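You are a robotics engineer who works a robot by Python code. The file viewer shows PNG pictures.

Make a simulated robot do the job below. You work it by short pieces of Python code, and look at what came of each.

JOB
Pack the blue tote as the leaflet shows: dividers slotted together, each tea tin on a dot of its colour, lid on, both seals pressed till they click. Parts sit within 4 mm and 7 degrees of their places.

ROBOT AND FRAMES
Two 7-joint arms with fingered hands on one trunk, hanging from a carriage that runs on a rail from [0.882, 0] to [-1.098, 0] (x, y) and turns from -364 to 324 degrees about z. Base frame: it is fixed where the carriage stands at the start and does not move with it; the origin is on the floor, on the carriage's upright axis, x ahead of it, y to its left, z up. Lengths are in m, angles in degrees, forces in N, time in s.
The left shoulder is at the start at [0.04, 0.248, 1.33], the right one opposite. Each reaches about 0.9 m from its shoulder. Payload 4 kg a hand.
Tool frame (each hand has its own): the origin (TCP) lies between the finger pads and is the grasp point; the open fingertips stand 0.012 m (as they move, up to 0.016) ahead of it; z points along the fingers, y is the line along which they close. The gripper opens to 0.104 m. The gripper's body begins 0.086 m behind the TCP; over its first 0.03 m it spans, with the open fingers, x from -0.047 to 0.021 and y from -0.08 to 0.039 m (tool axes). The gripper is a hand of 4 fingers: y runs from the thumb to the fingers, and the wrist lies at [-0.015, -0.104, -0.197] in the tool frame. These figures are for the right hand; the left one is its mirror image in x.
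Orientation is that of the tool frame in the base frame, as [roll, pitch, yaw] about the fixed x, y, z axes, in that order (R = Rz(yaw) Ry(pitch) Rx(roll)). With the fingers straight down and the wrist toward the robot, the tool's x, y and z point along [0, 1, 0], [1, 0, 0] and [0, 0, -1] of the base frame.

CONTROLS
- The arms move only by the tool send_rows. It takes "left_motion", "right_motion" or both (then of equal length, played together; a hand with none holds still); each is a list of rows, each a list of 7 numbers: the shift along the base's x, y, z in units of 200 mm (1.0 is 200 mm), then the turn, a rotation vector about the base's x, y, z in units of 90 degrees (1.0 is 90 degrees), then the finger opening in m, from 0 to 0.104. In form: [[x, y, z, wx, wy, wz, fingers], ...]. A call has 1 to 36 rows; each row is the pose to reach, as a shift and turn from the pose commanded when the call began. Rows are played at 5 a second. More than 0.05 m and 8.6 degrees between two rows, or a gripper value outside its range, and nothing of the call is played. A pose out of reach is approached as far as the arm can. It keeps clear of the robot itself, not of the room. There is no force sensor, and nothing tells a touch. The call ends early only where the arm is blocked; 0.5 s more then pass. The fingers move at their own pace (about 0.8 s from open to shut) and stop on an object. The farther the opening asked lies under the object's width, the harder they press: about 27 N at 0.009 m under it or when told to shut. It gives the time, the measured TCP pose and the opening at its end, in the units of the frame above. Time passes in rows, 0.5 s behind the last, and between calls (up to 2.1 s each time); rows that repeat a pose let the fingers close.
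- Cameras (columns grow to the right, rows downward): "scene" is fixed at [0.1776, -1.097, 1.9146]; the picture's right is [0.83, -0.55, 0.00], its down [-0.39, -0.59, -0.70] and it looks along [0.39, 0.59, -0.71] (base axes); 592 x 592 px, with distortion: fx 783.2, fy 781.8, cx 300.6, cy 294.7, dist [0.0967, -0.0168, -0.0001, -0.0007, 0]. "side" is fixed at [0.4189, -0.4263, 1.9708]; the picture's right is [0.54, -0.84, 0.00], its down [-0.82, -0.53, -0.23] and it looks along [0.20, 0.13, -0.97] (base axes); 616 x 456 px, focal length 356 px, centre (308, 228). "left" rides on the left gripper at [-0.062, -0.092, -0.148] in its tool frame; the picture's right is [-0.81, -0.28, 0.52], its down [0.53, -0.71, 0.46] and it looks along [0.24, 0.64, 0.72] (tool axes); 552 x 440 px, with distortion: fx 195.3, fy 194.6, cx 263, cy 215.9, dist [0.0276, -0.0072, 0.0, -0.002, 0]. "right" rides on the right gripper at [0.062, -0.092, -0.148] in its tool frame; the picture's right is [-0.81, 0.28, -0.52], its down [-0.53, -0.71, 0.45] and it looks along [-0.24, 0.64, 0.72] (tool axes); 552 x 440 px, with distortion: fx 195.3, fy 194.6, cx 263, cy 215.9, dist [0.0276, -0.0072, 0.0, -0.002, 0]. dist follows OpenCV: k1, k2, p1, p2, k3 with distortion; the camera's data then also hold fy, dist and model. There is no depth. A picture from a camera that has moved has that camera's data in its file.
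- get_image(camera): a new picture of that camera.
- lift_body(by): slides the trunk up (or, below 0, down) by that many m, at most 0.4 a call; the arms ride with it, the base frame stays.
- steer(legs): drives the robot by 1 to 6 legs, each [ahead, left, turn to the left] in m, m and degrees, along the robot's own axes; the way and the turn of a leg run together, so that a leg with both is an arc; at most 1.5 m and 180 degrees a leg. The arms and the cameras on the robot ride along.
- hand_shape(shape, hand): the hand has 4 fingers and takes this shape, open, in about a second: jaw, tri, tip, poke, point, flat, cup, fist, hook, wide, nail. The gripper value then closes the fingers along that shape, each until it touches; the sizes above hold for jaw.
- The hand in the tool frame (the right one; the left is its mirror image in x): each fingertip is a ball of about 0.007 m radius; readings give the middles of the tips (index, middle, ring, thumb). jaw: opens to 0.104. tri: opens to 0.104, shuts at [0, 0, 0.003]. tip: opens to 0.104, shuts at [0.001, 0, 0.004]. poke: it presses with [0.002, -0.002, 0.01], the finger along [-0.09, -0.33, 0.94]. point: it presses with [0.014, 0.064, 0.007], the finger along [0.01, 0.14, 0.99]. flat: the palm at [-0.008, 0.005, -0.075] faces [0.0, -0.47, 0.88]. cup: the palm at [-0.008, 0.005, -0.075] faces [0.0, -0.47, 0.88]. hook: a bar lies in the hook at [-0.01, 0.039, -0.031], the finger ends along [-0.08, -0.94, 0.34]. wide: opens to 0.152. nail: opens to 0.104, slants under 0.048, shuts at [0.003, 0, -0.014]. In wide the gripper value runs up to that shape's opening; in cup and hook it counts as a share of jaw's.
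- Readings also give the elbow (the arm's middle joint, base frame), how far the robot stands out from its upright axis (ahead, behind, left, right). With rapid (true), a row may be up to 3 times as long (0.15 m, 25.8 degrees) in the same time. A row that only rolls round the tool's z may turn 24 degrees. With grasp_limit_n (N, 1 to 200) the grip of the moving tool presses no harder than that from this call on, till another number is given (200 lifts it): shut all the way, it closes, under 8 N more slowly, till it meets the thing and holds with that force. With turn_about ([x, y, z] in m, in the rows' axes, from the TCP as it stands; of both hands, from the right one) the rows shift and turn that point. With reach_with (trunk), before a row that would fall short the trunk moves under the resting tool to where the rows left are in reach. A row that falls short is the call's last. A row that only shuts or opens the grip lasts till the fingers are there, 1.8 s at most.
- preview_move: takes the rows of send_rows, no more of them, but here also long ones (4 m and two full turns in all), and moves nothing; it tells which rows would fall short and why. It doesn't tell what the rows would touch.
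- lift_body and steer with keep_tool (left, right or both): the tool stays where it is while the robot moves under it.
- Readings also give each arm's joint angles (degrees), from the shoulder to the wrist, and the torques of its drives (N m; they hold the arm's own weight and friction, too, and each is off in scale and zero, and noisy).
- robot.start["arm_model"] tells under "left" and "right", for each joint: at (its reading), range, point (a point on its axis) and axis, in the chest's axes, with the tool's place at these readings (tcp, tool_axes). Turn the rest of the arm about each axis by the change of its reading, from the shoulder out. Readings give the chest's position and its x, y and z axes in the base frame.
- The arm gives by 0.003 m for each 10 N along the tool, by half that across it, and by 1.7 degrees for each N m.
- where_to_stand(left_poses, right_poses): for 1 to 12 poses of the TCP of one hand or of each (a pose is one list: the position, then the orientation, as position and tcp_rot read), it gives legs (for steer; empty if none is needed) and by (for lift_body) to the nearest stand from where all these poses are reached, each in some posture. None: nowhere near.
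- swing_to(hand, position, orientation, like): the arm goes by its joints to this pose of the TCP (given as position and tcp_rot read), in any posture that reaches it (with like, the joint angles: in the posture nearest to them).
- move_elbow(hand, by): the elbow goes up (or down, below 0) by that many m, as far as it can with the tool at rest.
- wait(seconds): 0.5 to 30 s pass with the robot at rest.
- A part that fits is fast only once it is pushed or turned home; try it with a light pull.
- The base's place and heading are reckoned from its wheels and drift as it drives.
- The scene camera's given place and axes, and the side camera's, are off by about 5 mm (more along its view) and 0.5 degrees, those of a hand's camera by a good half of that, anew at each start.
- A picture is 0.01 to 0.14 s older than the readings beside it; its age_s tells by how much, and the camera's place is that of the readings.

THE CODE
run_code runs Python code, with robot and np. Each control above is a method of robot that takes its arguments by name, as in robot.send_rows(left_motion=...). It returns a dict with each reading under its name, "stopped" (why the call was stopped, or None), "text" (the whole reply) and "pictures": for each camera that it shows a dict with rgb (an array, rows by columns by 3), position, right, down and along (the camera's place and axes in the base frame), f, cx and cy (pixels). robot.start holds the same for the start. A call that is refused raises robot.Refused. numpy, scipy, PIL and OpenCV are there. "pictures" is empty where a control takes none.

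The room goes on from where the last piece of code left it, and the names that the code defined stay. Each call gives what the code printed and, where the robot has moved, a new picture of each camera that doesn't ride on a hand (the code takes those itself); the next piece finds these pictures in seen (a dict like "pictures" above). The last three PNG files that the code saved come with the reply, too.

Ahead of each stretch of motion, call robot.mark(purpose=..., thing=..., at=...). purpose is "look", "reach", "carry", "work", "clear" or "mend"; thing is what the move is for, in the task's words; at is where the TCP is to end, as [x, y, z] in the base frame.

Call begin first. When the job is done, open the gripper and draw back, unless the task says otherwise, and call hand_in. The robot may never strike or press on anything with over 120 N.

Request:
begin()

```text
The code runs in /workdir/runs/start0.
time_s: 0.0
left_position: [0.5672, 0.013, 1.1001]
left_tcp_rot: [180.0, 0.0, 90.0]
left_finger_gap: 0.1036
left_shape: jaw
left_fingertips: [[-0.0064, 0.058, 0.0027], [0.011, 0.0588, 0.0038], [0.0277, 0.0597, -0.0003], [-0.0007, -0.0584, 0.0016]]
left_joint angles: [38.7, 0.5, -35.6, 101.0, 1.5, -102.1, 35.9]
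left_joint torques: [21.0, -2.81, 3.26, 5.02, -0.4, 0.56, 0.06]
left_elbow: [0.2631, 0.2338, 1.093]
right_position: [0.376, -0.4108, 1.1344]
right_tcp_rot: [179.9, -0.1, 90.0]
right_finger_gap: 0.1033
right_shape: jaw
right_fingertips: [[0.0058, 0.0584, 0.0029], [-0.0117, 0.0591, 0.0044], [-0.0274, 0.0598, 0.0001], [-0.0001, -0.059, 0.0018]]
right_joint angles: [6.9, 146.7, -35.3, 139.8, 60.3, -6.4, 73.1]
right_joint torques: [4.69, 9.33, 3.87, -3.32, 0.05, 0.34, 0.02]
right_elbow: [0.0318, -0.4382, 1.5941]
trunk travel left (down, up): [-0.452, 0.311]
robot x, y, heading: [0.0022, 0.0005, 0.0]
stands out: [0.644, 0.094, 0.317, 0.52]
chest position: [-0.0008, -0.0009, 1.3304]
chest axes: [[1.0, 0.0, 0.0], [0.0, 1.0, 0.0], [0.0, 0.0, 1.0]]
at 0 s; pictures: scene, side
```

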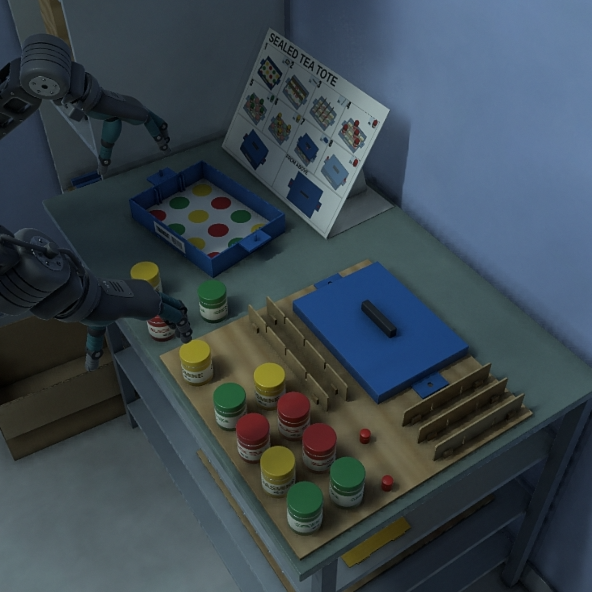

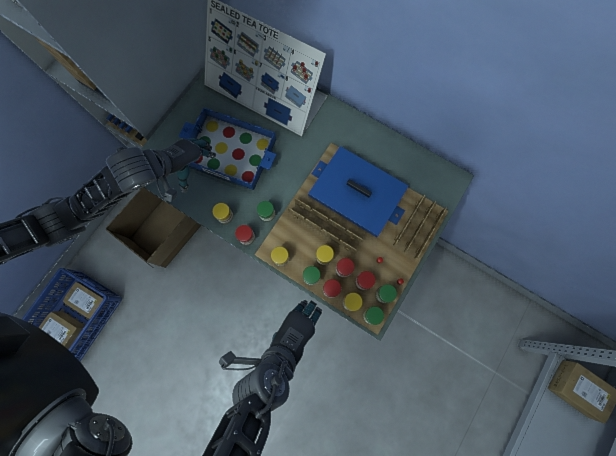

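```python
from PIL import Image
import cv2, json
print(robot.start.keys())
print({k:(v if k not in ('pictures',) else None) for k,v in robot.start.items() if k!='text'})
P0=robot.start['pictures']
for k,v in P0.items(): print(k,{a:b for a,b in v.items() if a!='rgb'})
L=robot.get_image(camera='left'); R=robot.get_image(camera='right')
print(L.keys())
print(L['text'])
def save(im,name,s=1,box=None):
    a=np.asarray(im)
    if box: a=a[box[1]:box[3],box[0]:box[2]]
    a=cv2.resize(a,None,fx=s,fy=s,interpolation=cv2.INTER_CUBIC)
    Image.fromarray(a).save(name)
save(L['pictures']['left']['rgb'],'l.png',2)
save(R['pictures']['right']['rgb'],'r.png',2)
save(P0['scene']['rgb'],'s.png',5,(210,20,400,245))
```

```text
dict_keys(['stopped', 'text', 'time_s', 'left_position', 'left_tcp_rot', 'left_finger_gap', 'left_shape', 'left_fingertips', 'left_joint angles', 'left_joint torques', 'left_elbow', 'right_position', 'right_tcp_rot', 'right_finger_gap', 'right_shape', 'right_fingertips', 'right_joint angles', 'right_joint torques', 'right_elbow', 'trunk travel left (down, up)', 'robot x, y, heading', 'stands out', 'chest position', 'chest axes', 'pictures', 'arm_model'])
{'stopped': None, 'time_s': 0.0, 'left_position': [0.5672, 0.013, 1.1001], 'left_tcp_rot': [180.0, 0.0, 90.0], 'left_finger_gap': 0.1036, 'left_shape': 'jaw', 'left_fingertips': [[-0.0064, 0.058, 0.0027], [0.011, 0.0588, 0.0038], [0.0277, 0.0597, -0.0003], [-0.0007, -0.0584, 0.0016]], 'left_joint angles': [38.7, 0.5, -35.6, 101.0, 1.5, -102.1, 35.9], 'left_joint torques': [21.0, -2.81, 3.26, 5.02, -0.4, 0.56, 0.06], 'left_elbow': [0.2631, 0.2338, 1.093], 'right_position': [0.376, -0.4108, 1.1344], 'right_tcp_rot': [179.9, -0.1, 90.0], 'right_finger_gap': 0.1033, 'right_shape': 'jaw', 'right_fingertips': [[0.0058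, 0.0584, 0.0029], [-0.0117, 0.0591, 0.0044], [-0.0274, 0.0598, 0.0001], [-0.0001, -0.059, 0.0018]], 'right_joint angles': [6.9, 146.7, -35.3, 139.8, 60.3, -6.4, 73.1], 'right_joint torques': [4.69, 9.33, 3.87, -3.32, 0.05, 0.34, 0.02], 'right_elbow': [0.0318, -0.4382, 1.5941], 'trunk travel left (down, up)': [-0.452, 0.311], 'robot x, y, heading': [0.0022, 0.0005, 0.0], 'stands out': [0.644, 0.094, 0.317, 0.52], 'chest position': [-0.0008, -0.0009, 1.3304], 'chest axes': [[1.0, 0.0, 0.0], [0.0, 1.0, 0.0], [0.0, 0.0, 1.0]], 'pictures': None, 'arm_model': {'left': {'at': [38.69, 0.53, -35.57, 100.98, 1.47, -102.06, 35.85], 'range': [[-66.0, 170.0], [-23.0, 147.0], [-147.0, 147.0], [2.0, 144.0], [-164.0, 164.0], [-115.0, 115.0], [-172.0, 172.0]], 'point': [[0.04, 0.1765, 0.0], [0.04, 0.2483, 0.0], [0.1009, 0.2492, -0.0759], [0.2625, 0.2334, -0.2377], [0.3422, 0.1658, -0.1859], [0.4635, 0.0289, -0.0321], [0.4966, 0.0289, -0.076]], 'axis': [[0.0, -1.0, 0.0], [0.7805, 0.0, 0.6252], [-0.6251, -0.0092, 0.7805], [-0.4494, -0.8133, -0.3695], [-0.5075, 0.5728, -0.6437], [-0.468, -0.8105, -0.3523], [-0.6015, 0.0001, 0.7989]], 'slides': [False, False, False, False, False, False, False], 'tcp': [0.5678, 0.0139, -0.2294], 'tool_axes': [[0.0001, 1.0, 0.0], [1.0, -0.0001, -0.0005], [-0.0005, 0.0, -1.0]]}, 'right': {'at': [6.87, 146.68, -35.28, 139.79, 60.35, -6.41, 73.08], 'range': [[-66.0, 170.0], [-23.0, 147.0], [-147.0, 147.0], [2.0, 144.0], [-164.0, 164.0], [-115.0, 115.0], [-172.0, 172.0]], 'point': [[0.04, -0.1765, 0.0], [0.04, -0.2483, 0.0], [0.0303, -0.3017, 0.0808], [0.0337, -0.4414, 0.2625], [0.1218, -0.4515, 0.1868], [0.271, -0.4256, 0.0018], [0.3041, -0.4256, -0.0421]], 'axis': [[0.0, -1.0, 0.0], [-0.9928, 0.0, -0.1195], [-0.0999, -0.5494, 0.8296], [0.5198, 0.6821, 0.5143],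 [0.624, 0.108, -0.7739], [0.7642, -0.2911, 0.5755], [0.6019, 0.0012, -0.7986]], 'slides': [False, False, False, False, False, False, False], 'tcp': [0.3754, -0.4104, -0.1954], 'tool_axes': [[-0.0007, 1.0, 0.0009], [1.0, 0.0007, 0.0001], [0.0001, 0.0009, -1.0]]}}}
scene {'position': array([ 0.1776, -1.097 ,  1.9146]), 'right': array([ 0.8349, -0.5504,  0.    ]), 'down': array([-0.3919, -0.5944, -0.7023]), 'along': array([ 0.3865,  0.5863, -0.7119]), 'f': 783.2, 'cx': 300.6, 'cy': 294.7, 'fy': 781.8, 'dist': array([ 0.0967, -0.0168, -0.0001, -0.0007,  0.    ]), 'model': 'radial', 'age_s': 0.048}
right {'position': array([ 0.2825, -0.3488,  1.2844]), 'right': array([ 0.276 , -0.8107,  0.5163]), 'down': array([-0.7134, -0.5328, -0.4553]), 'along': array([ 0.6442, -0.2426, -0.7254]), 'f': 195.3, 'cx': 263.0, 'cy': 215.9, 'fy': 194.6, 'dist': array([ 0.0276, -0.0072,  0.    , -0.002 ,  0.    ]), 'model': 'radial', 'age_s': 0.037}
left {'position': array([ 0.476 , -0.0479,  1.2493]), 'right': array([-0.2757, -0.8106, -0.5167]), 'down': array([-0.713 ,  0.533 , -0.4556]), 'along': array([ 0.6447,  0.2428, -0.7249]), 'f': 195.3, 'cx': 263.0, 'cy': 215.9, 'fy': 194.6, 'dist': array([ 0.0276, -0.0072,  0.    , -0.002 ,  0.    ]), 'model': 'radial', 'age_s': 0.037}
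side {'position': array([ 0.4189, -0.4263,  1.9708]), 'right': array([ 0.5404, -0.8414,  0.    ]), 'down': array([-0.8184, -0.5257, -0.2321]), 'along': array([ 0.1953,  0.1254, -0.9727]), 'f': 356.4, 'cx': 308.0, 'cy': 228.0, 'age_s': 0.047}
dict_keys(['stopped', 'text', 'taken', 'pictures'])
taken
at 0 s; pictures: l.png, r.png, s.png
```

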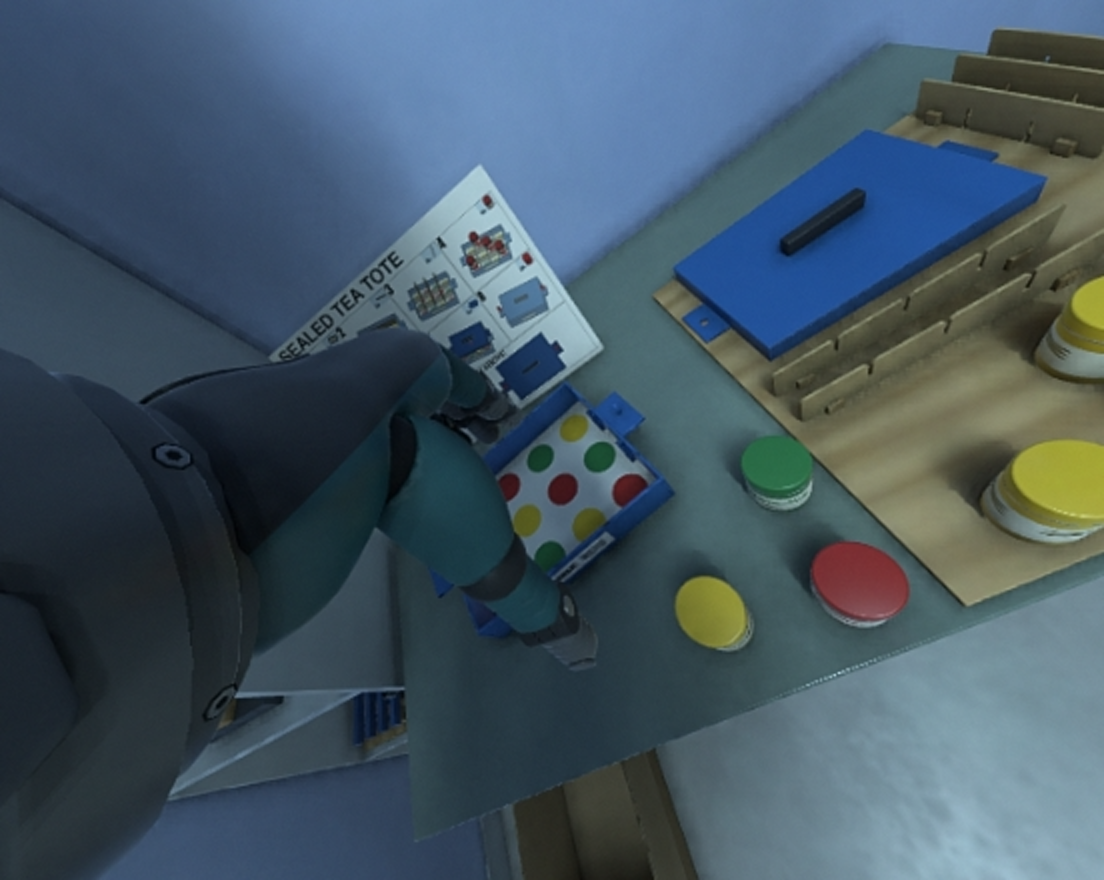

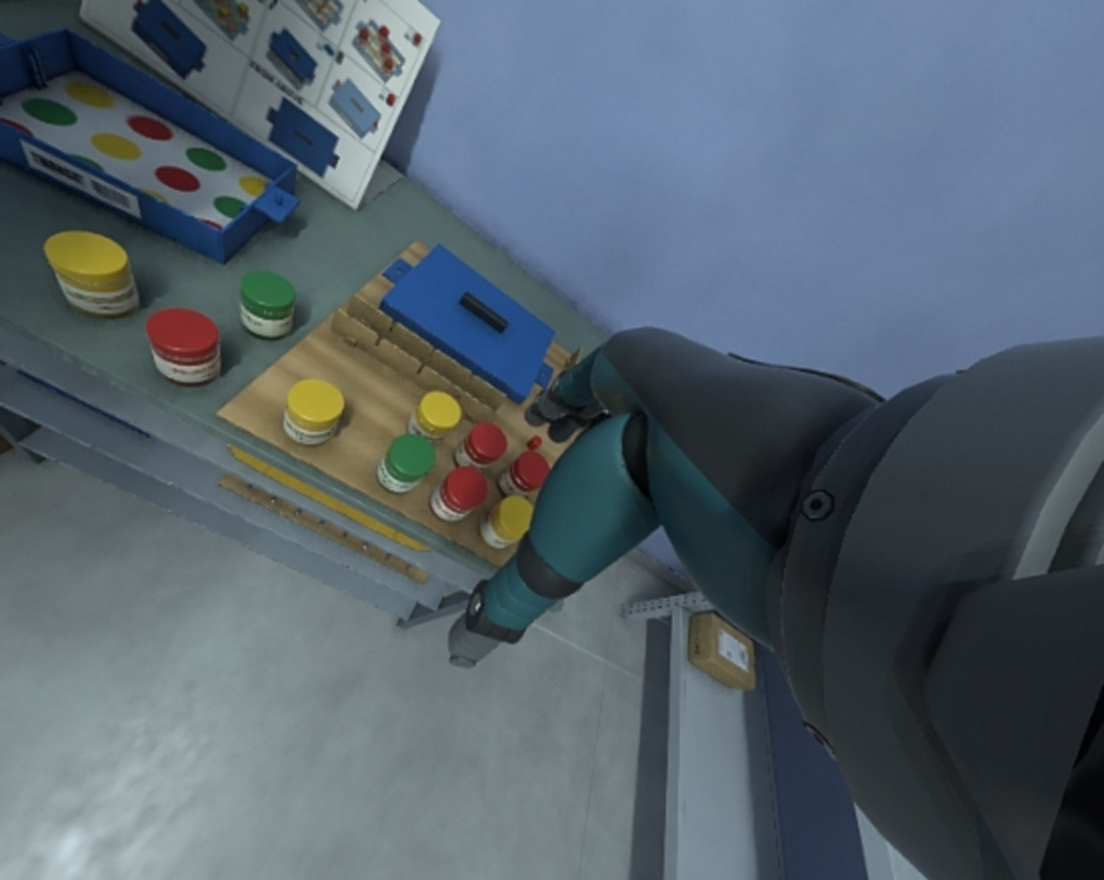

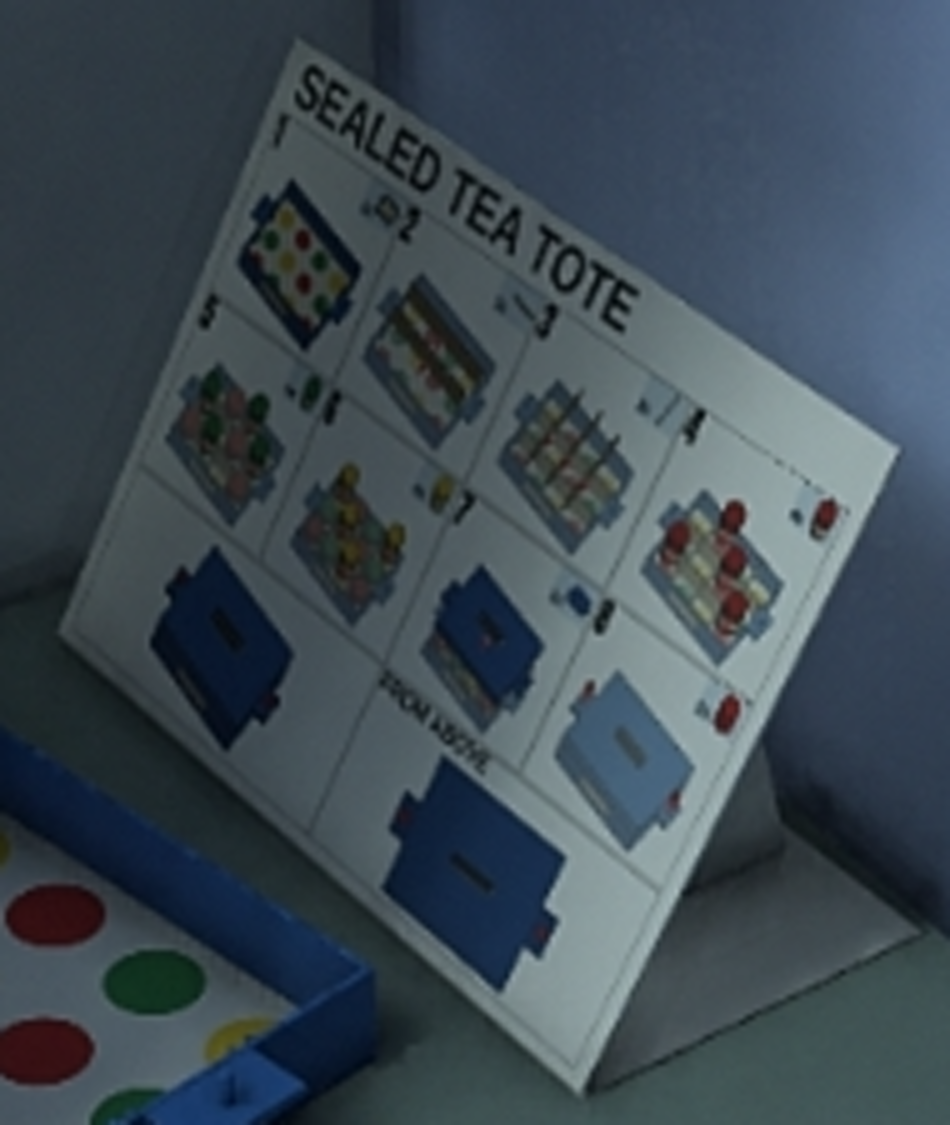

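```python
def grab(cam,n=6):
    ps=[robot.get_image(camera=cam)['pictures'][cam] for i in range(n)]
    p=dict(ps[-1]); p['rgb']=np.mean([q['rgb'].astype(float) for q in ps],0)
    return p
def gam(a,g=0.7,mx=None):
    a=np.asarray(a,float)
    if mx is None: mx=np.percentile(a,99.7)
    return (255*np.clip(a/mx,0,1)**g).astype(np.uint8)
def crop(p,name,box,s=6,g=0.7,grid=0):
    a=np.asarray(p['rgb'],np.float32)[box[1]:box[3],box[0]:box[2]]
    a=cv2.resize(a,None,fx=s,fy=s,interpolation=cv2.INTER_CUBIC)
    a=gam(a,g).copy()
    if grid:
        for x in range(-(-box[0]//grid)*grid,box[2],grid):
            X=int((x-box[0]+.5)*s); cv2.line(a,(X,0),(X,8),(255,255,0),1); cv2.putText(a,str(x),(X+2,18),0,0.4,(255,255,0),1)
        for y in range(-(-box[1]//grid)*grid,box[3],grid):
            Y=int((y-box[1]+.5)*s); cv2.line(a,(0,Y),(8,Y),(255,255,0),1); cv2.putText(a,str(y),(10,Y+4),0,0.4,(255,255,0),1)
    Image.fromarray(a).save(name); return a
S0={c:grab(c,12) for c in ['scene','side','left','right']}
crop(S0['scene'],'a.png',(120,150,300,290),7,grid=10)
crop(S0['scene'],'b.png',(235,250,400,440),6,grid=10)
crop(S0['scene'],'c.png',(345,340,545,510),6,grid=10)
```

```text
at 0 s; pictures: a.png, b.png, c.png
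```

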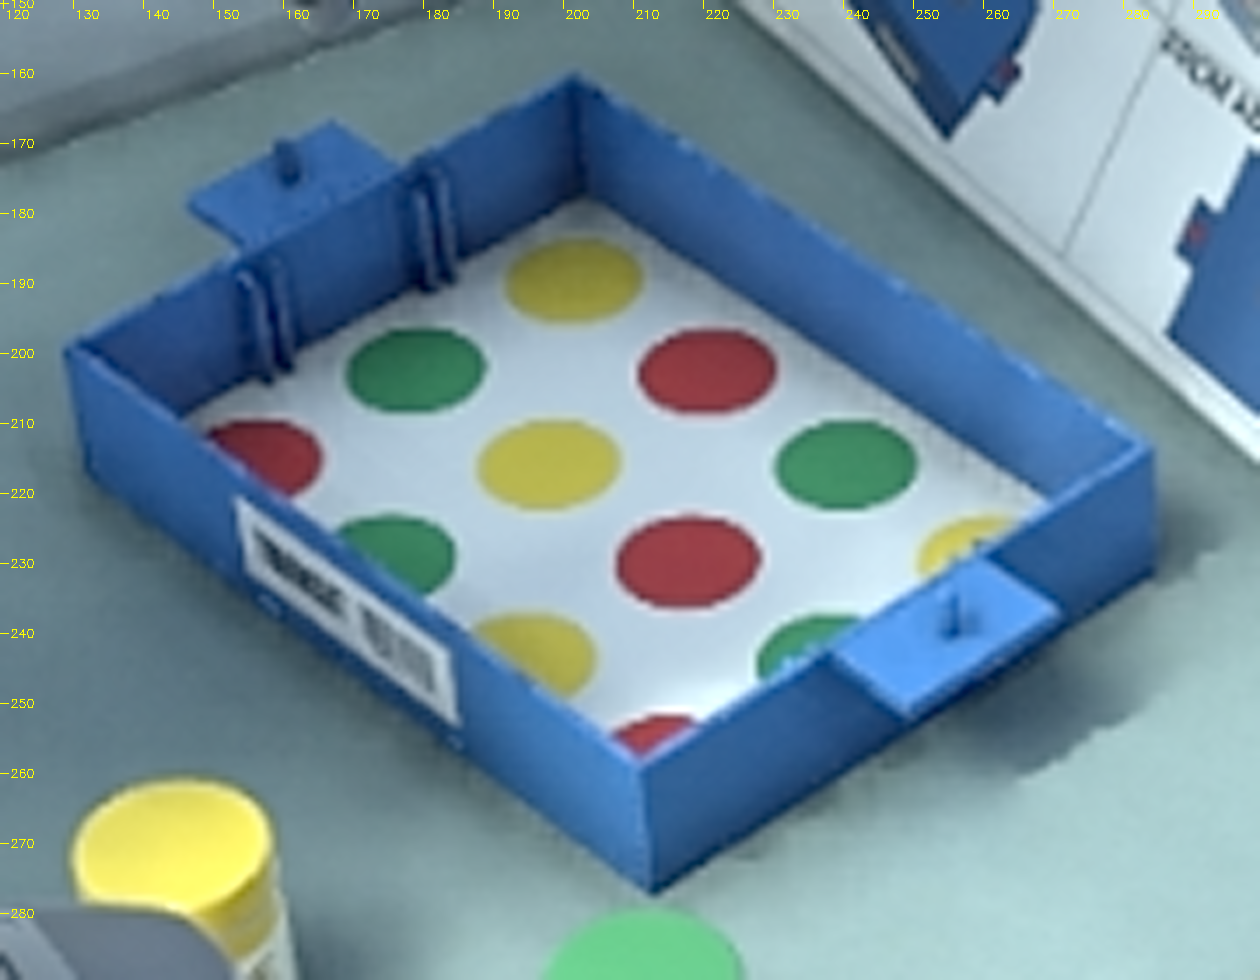

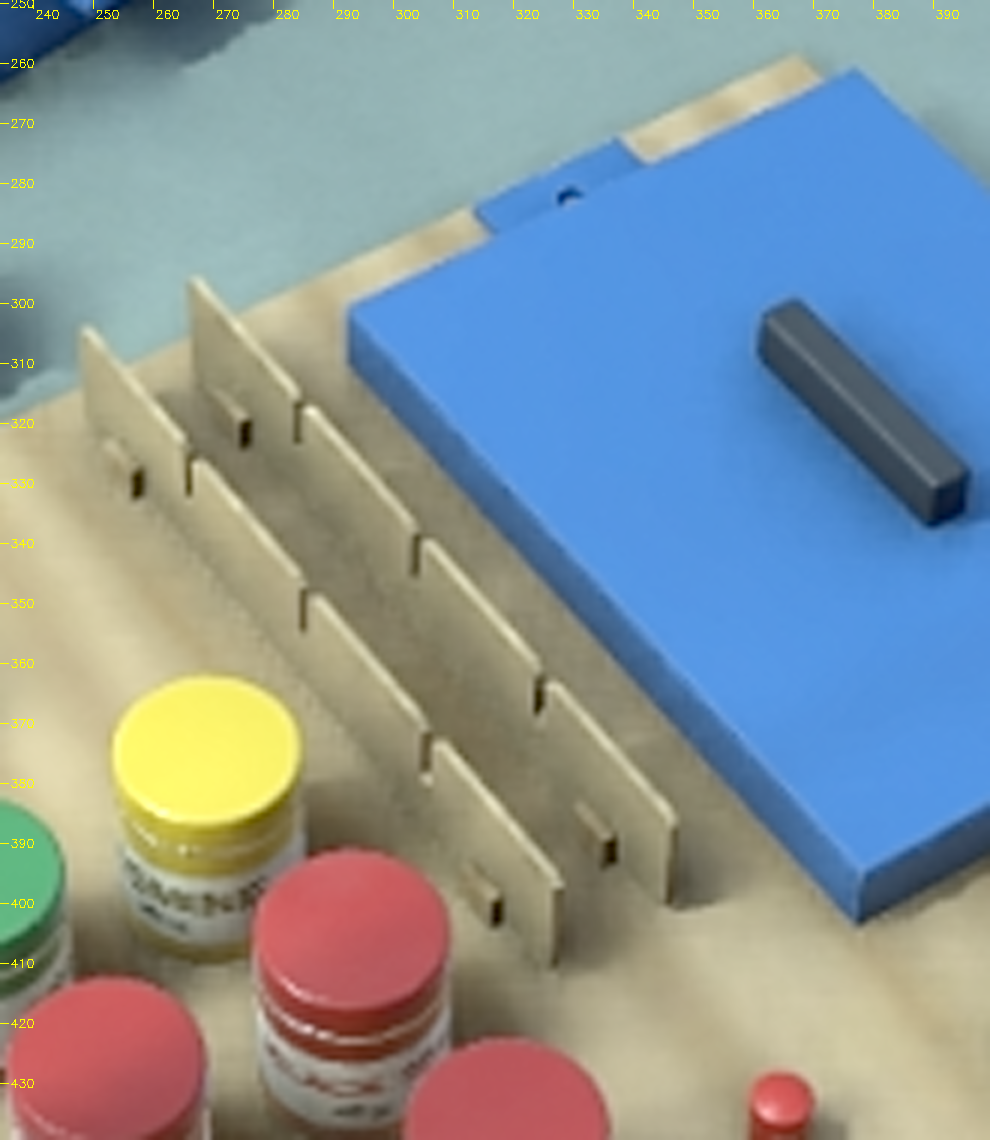

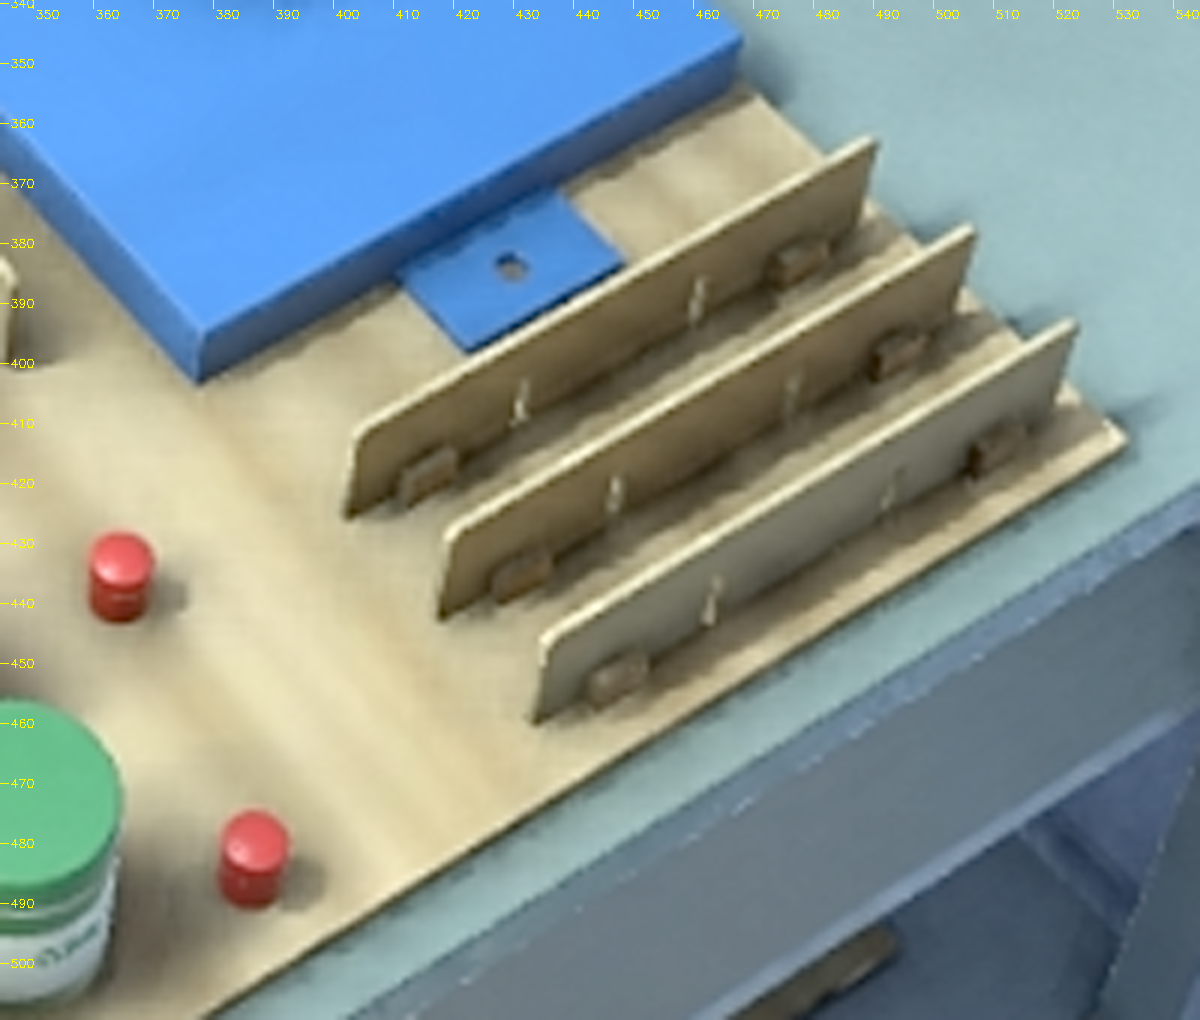

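```python
crop(S0['side'],'a.png',(170,95,290,205),9,grid=10)
crop(S0['side'],'b.png',(200,135,460,345),5,grid=10)
crop(S0['scene'],'c.png',(120,250,400,545),4,grid=10)
```

```text
at 0 s; pictures: a.png, b.png, c.png
```

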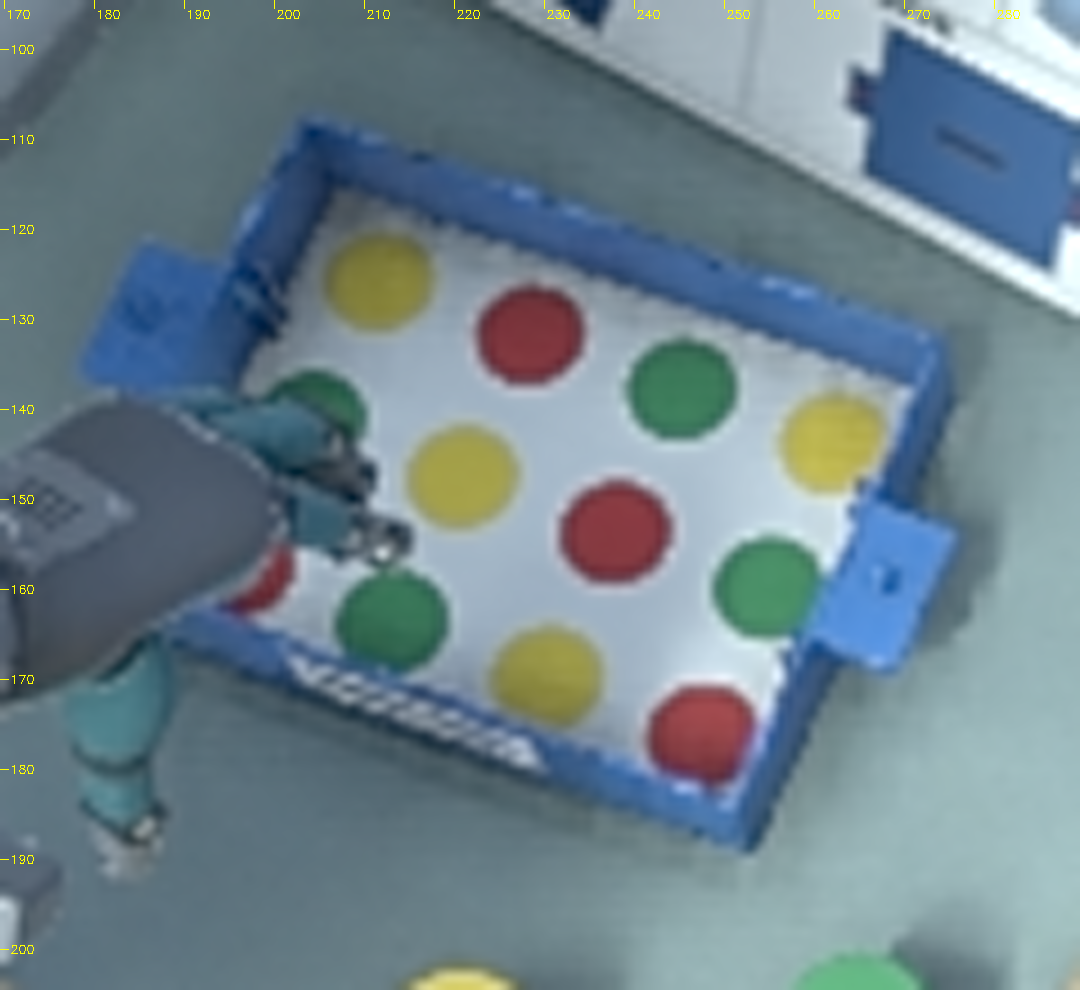

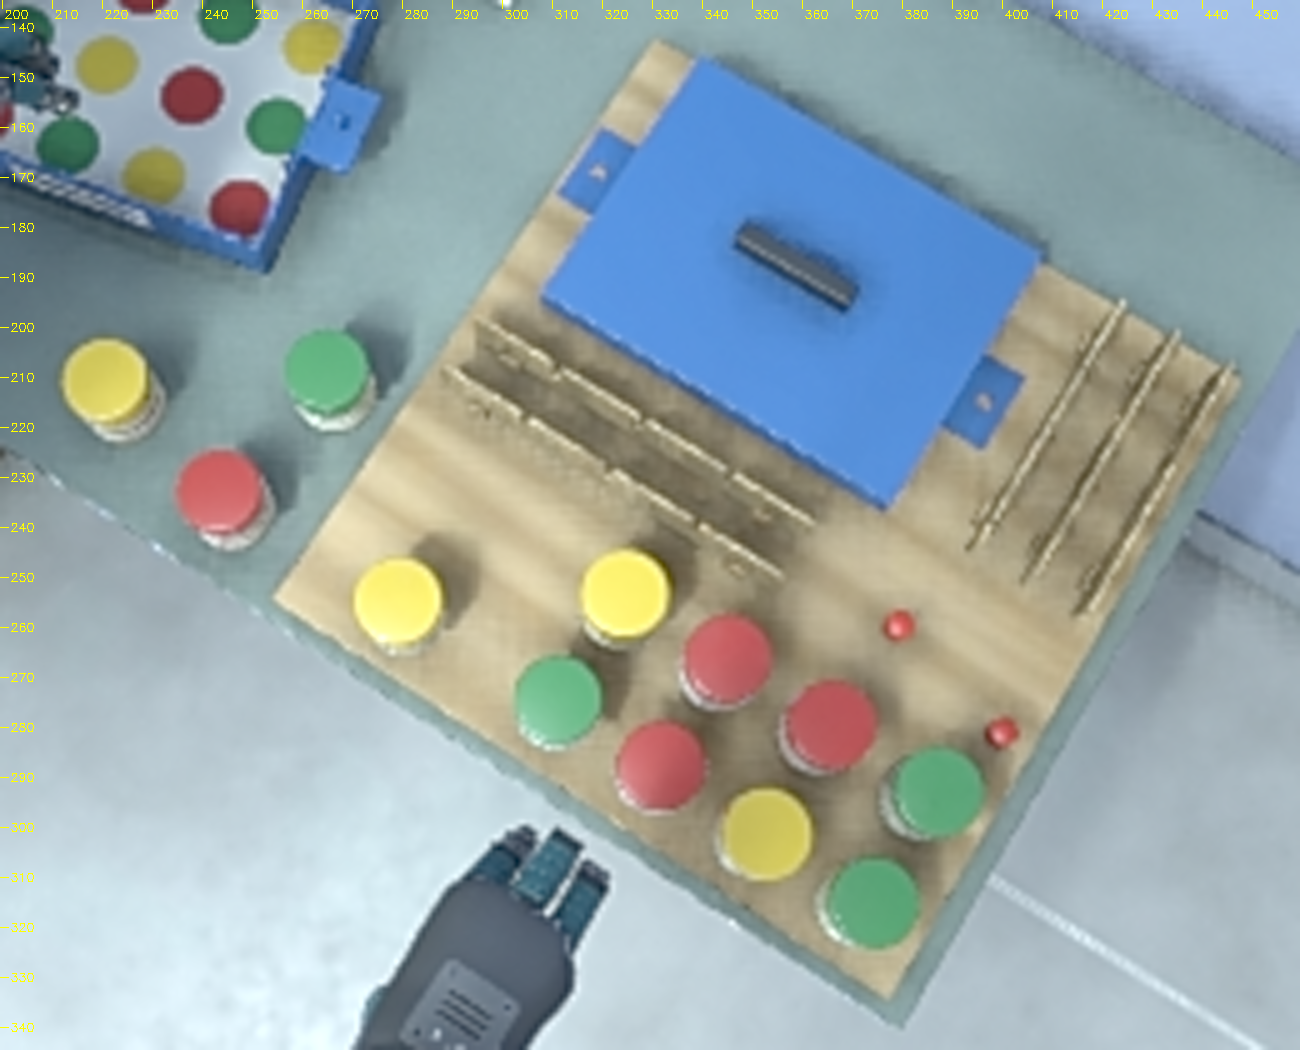

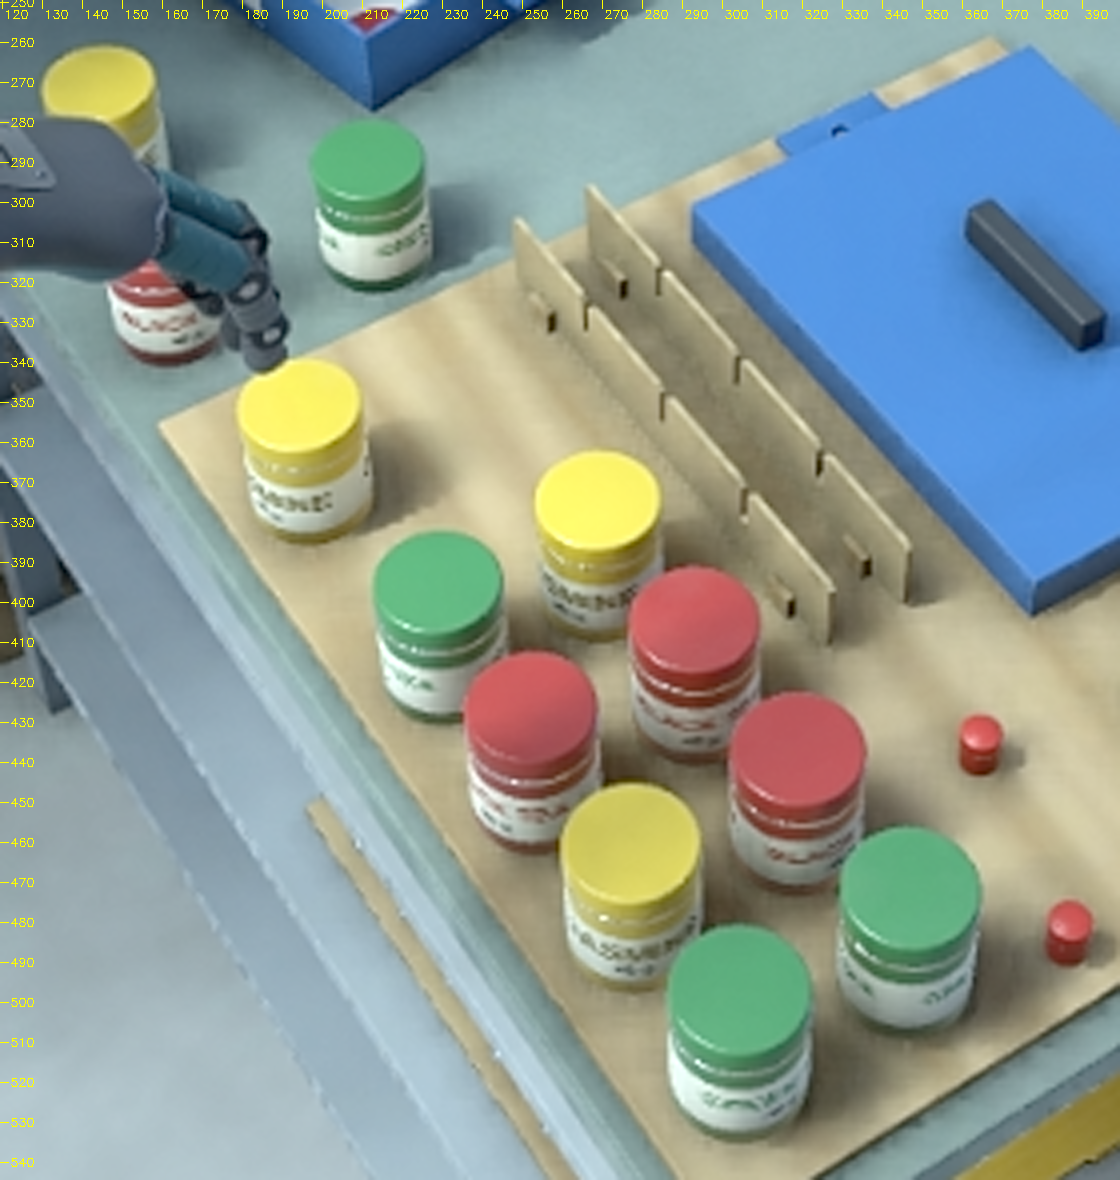

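```python
crop(S0['left'],'a.png',(200,170,360,330),7,grid=10)
crop(S0['left'],'b.png',(315,5,552,320),4,grid=10)
crop(S0['right'],'c.png',(0,0,300,290),4,grid=10)
```

```text
at 0 s; pictures: a.png, b.png, c.png
```

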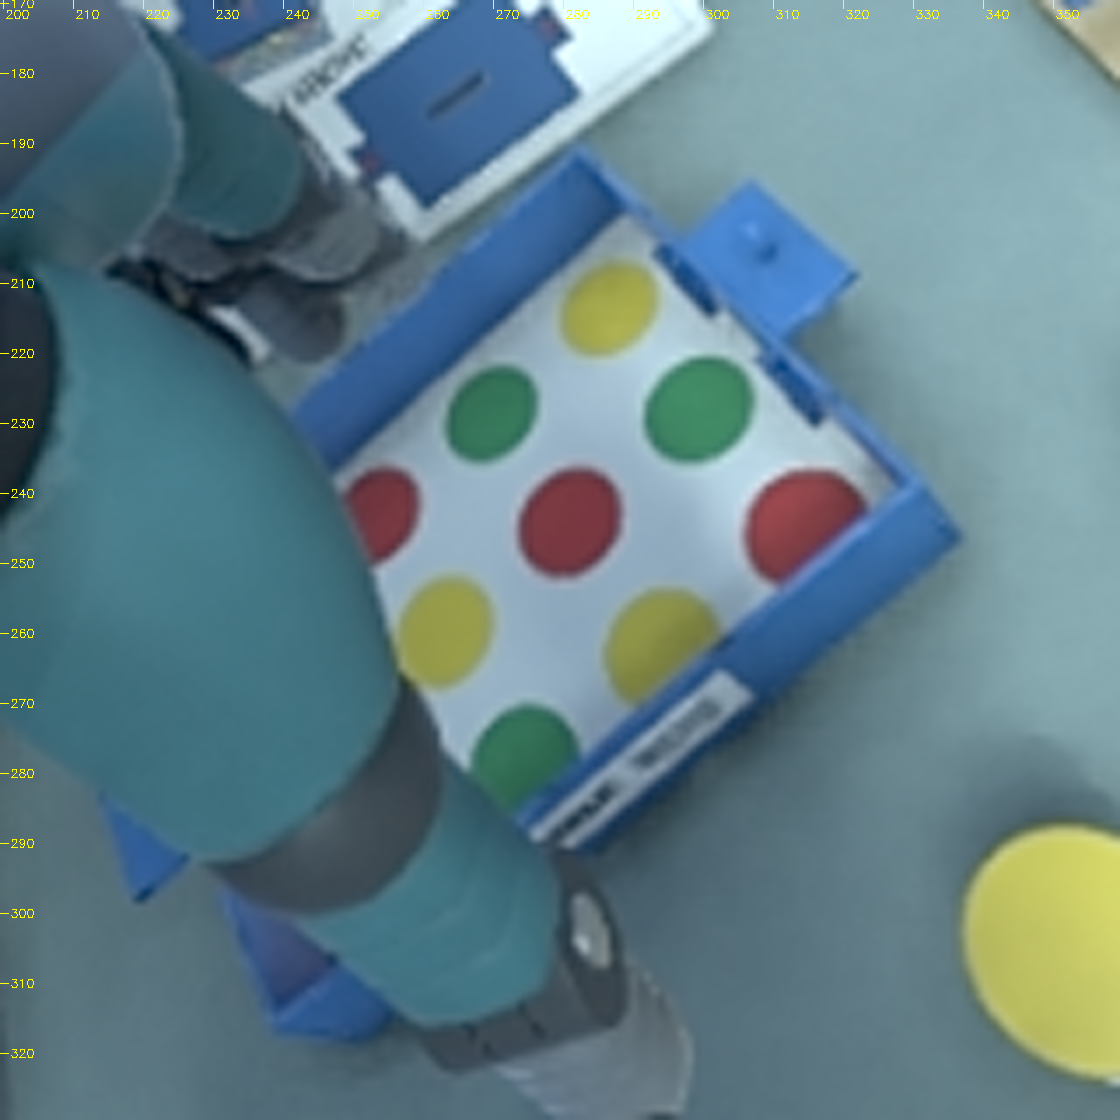

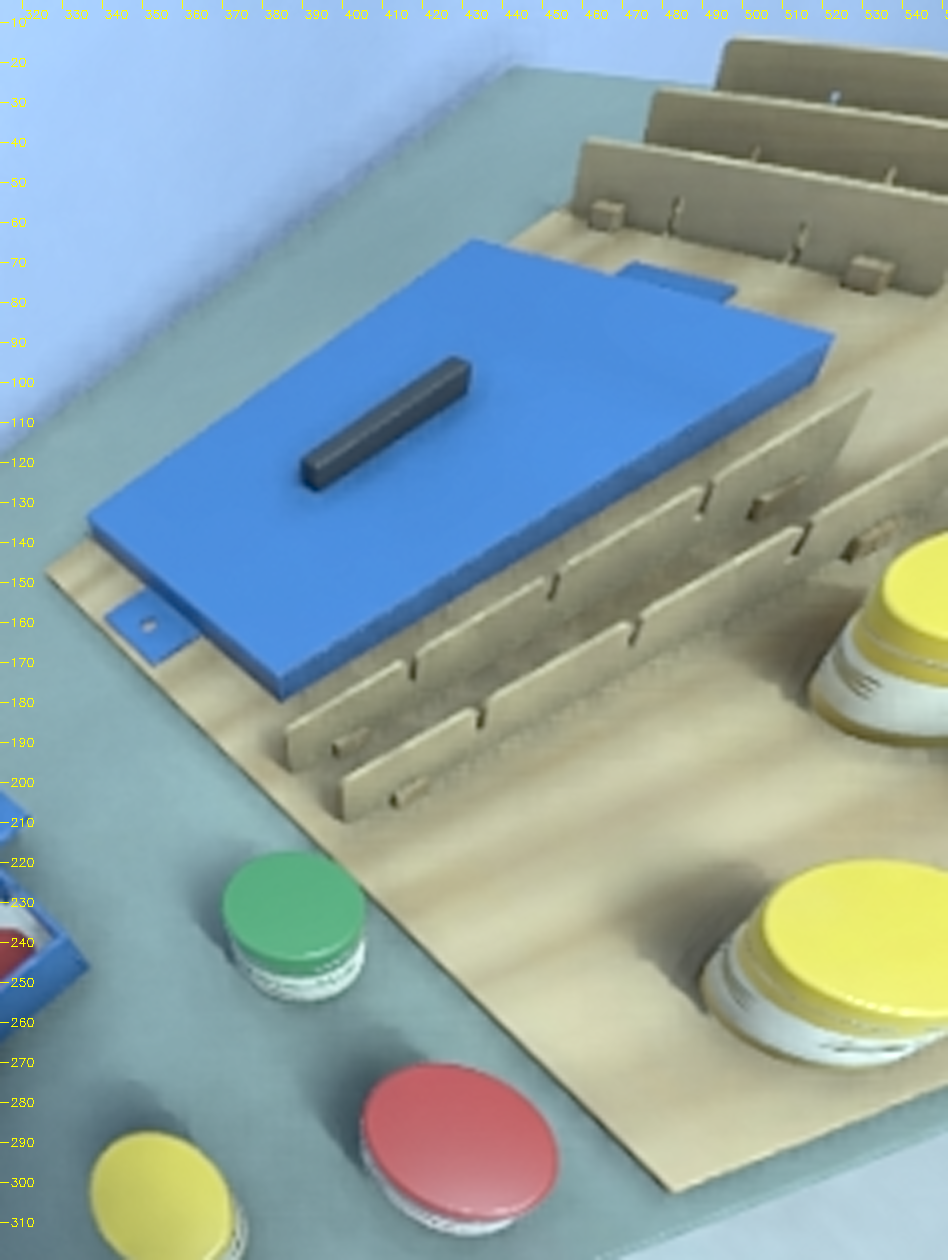

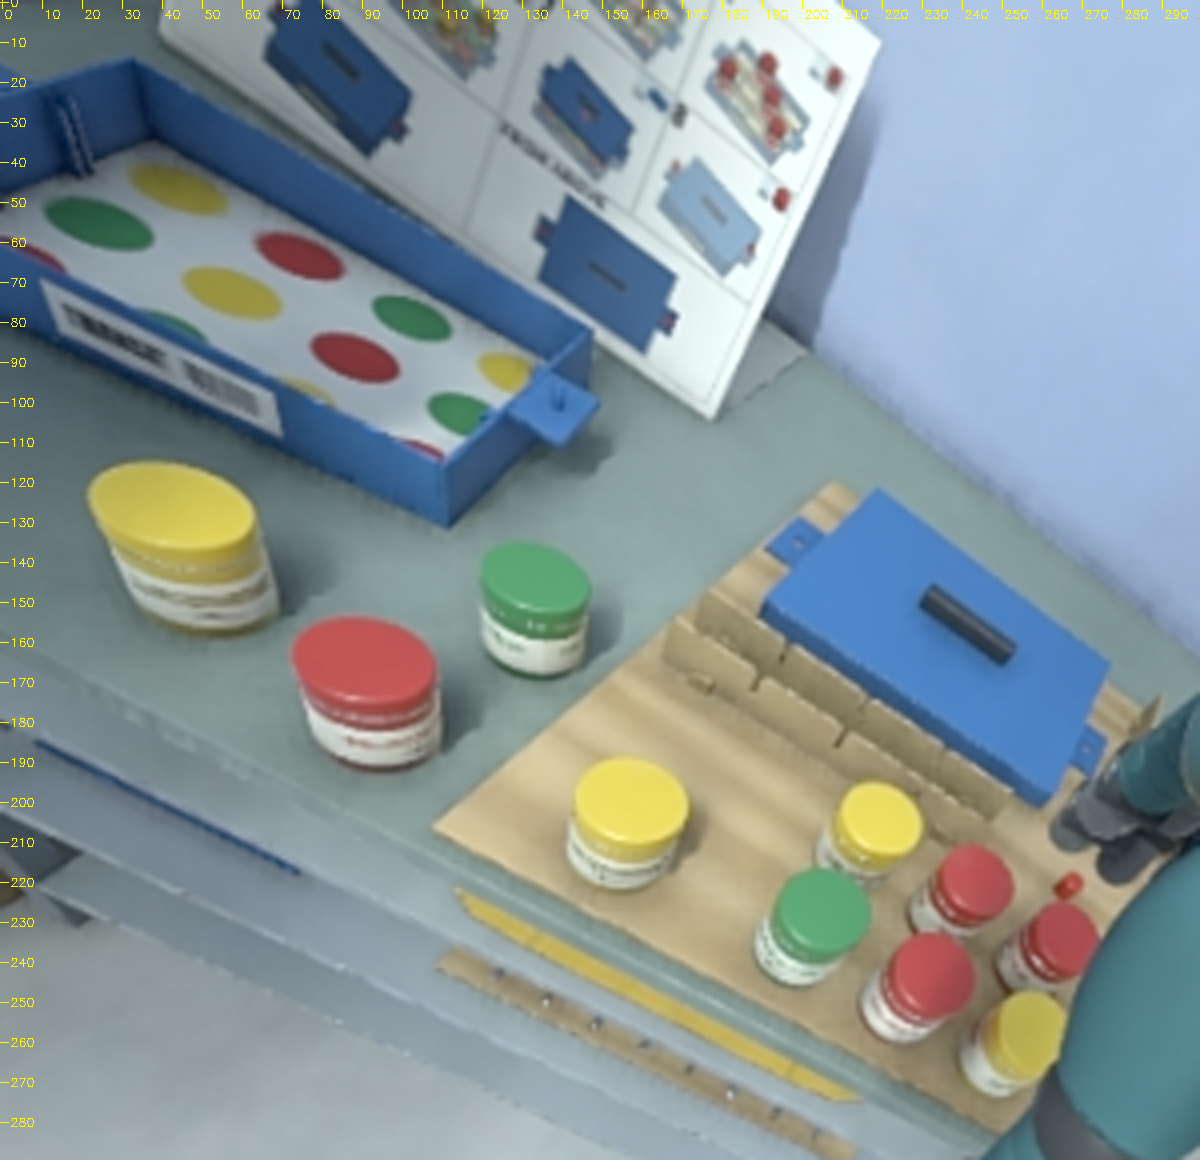

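```python
from scipy.spatial.transform import Rotation as Ro
from scipy.optimize import least_squares
from scipy import ndimage as ndi
np.set_printoptions(precision=4,suppress=True,linewidth=160)
class Cam:
    def __init__(s,p):
        s.t=np.array(p['position'],float)
        M=np.array([p['right'],p['down'],p['along']],float).T
        U,_,V=np.linalg.svd(M); s.R=U@V
        s.fx=p['f']; s.fy=p.get('fy',p['f']); s.cx=p['cx']; s.cy=p['cy']
        s.d=np.array(p.get('dist',[0,0,0,0,0]),float); s.rgb=p['rgb']
    def adj(s,x):
        import copy; c=copy.copy(s); c.t=s.t+s.R@np.array(x[:3]); c.R=s.R@Ro.from_rotvec(x[3:6]).as_matrix(); return c
    def dist(s,x,y):
        k1,k2,p1,p2,k3=s.d; r2=x*x+y*y; k=1+k1*r2+k2*r2**2+k3*r2**3
        return x*k+2*p1*x*y+p2*(r2+2*x*x), y*k+p1*(r2+2*y*y)+2*p2*x*y
    def proj(s,P):
        q=(np.asarray(P,float)-s.t)@s.R
        x,y=s.dist(q[...,0]/q[...,2],q[...,1]/q[...,2])
        return np.stack([x*s.fx+s.cx,y*s.fy+s.cy],-1)
    def ray(s,uv):
        uv=np.asarray(uv,float); xd=(uv[...,0]-s.cx)/s.fx; yd=(uv[...,1]-s.cy)/s.fy; x=xd.copy(); y=yd.copy()
        for i in range(30):
            a,b=s.dist(x,y); x=x+(xd-a); y=y+(yd-b)
        d=np.stack([x,y,np.ones_like(x)],-1)@s.R.T
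        return d/np.linalg.norm(d,axis=-1,keepdims=True)
    def onz(s,uv,z):
        d=s.ray(uv); return s.t+d*((z-s.t[2])/d[...,2])[...,None]
def tri(obs):
    A=np.zeros((3,3)); b=np.zeros(3)
    for c,uv in obs:
        d=c.ray(uv); M=np.eye(3)-np.outer(d,d); A+=M; b+=M@c.t
    P=np.linalg.solve(A,b)
    r=least_squares(lambda P:np.concatenate([c.proj(P)-uv for c,uv in obs]),P)
    return r.x,r.fun
C0={k:Cam(v) for k,v in S0.items()}
def px(X,Y,box,s): return np.array([X/s+box[0]-.5,Y/s+box[1]-.5])
bS=((120,150),7); bD=((170,95),9); bL=((200,170),7); bR=((0,0),4)
def o(c,X,Y,b): return (C0[c],px(X,Y,*b))
print('dot red mid',tri([o('scene',688,561,bS),o('side',616,532,bD),o('left',570,521,bL),o('right',355,357,bR)]))
print('dot green far',tri([o('scene',846,465,bS),o('side',682,388,bD),o('left',492,414,bL),o('right',412,317,bR)]))
print('dot yel far left',tri([o('scene',573,281,bS),o('side',379,281,bD),o('right',179,189,bR)]))
print('corner near right',tri([o('scene',648,768,bS),o('side',742,812,bD),o('left',920,482,bL),o('right',445,463,bR)]))
print('corner far right',tri([o('scene',1153,446,bS),o('side',940,338,bD),o('left',580,147,bL),o('right',591,331,bR)]))
print('corner far left',tri([o('scene',575,72,bS),o('side',303,118,bD),o('right',134,60,bR)]))
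```

```text
dot red mid (array([0.742 , 0.0796, 0.8096]), array([ 1.1392, -1.7438, -1.1897,  0.3619,  0.983 ,  1.3474,  0.4219,  0.6912]))
dot green far (array([0.8056, 0.0925, 0.8102]), array([ 0.9977, -1.7428, -1.1519,  0.6059,  0.9025,  0.9914,  0.2619,  0.7983]))
dot yel far left (array([0.7767, 0.2184, 0.8118]), array([ 0.8533, -1.185 , -0.9544,  1.1337, -0.1574,  0.7569]))
corner near right (array([ 0.666 , -0.0391,  0.853 ]), array([ 1.0617, -1.8717, -1.8079, -0.7711,  1.0442,  1.1033,  0.6207,  1.4214]))
corner far right (array([0.8629, 0.0024, 0.8527]), array([ 0.8528, -1.3623, -1.0028,  0.4017,  1.0821,  1.1682,  0.4938,  0.2589]))
corner far left (array([0.8046, 0.259 , 0.8565]), array([ 1.0135, -0.4277, -0.5501,  0.9609, -0.37  ,  0.1086]))
at 0 s; pictures: none, as the robot has not moved
```

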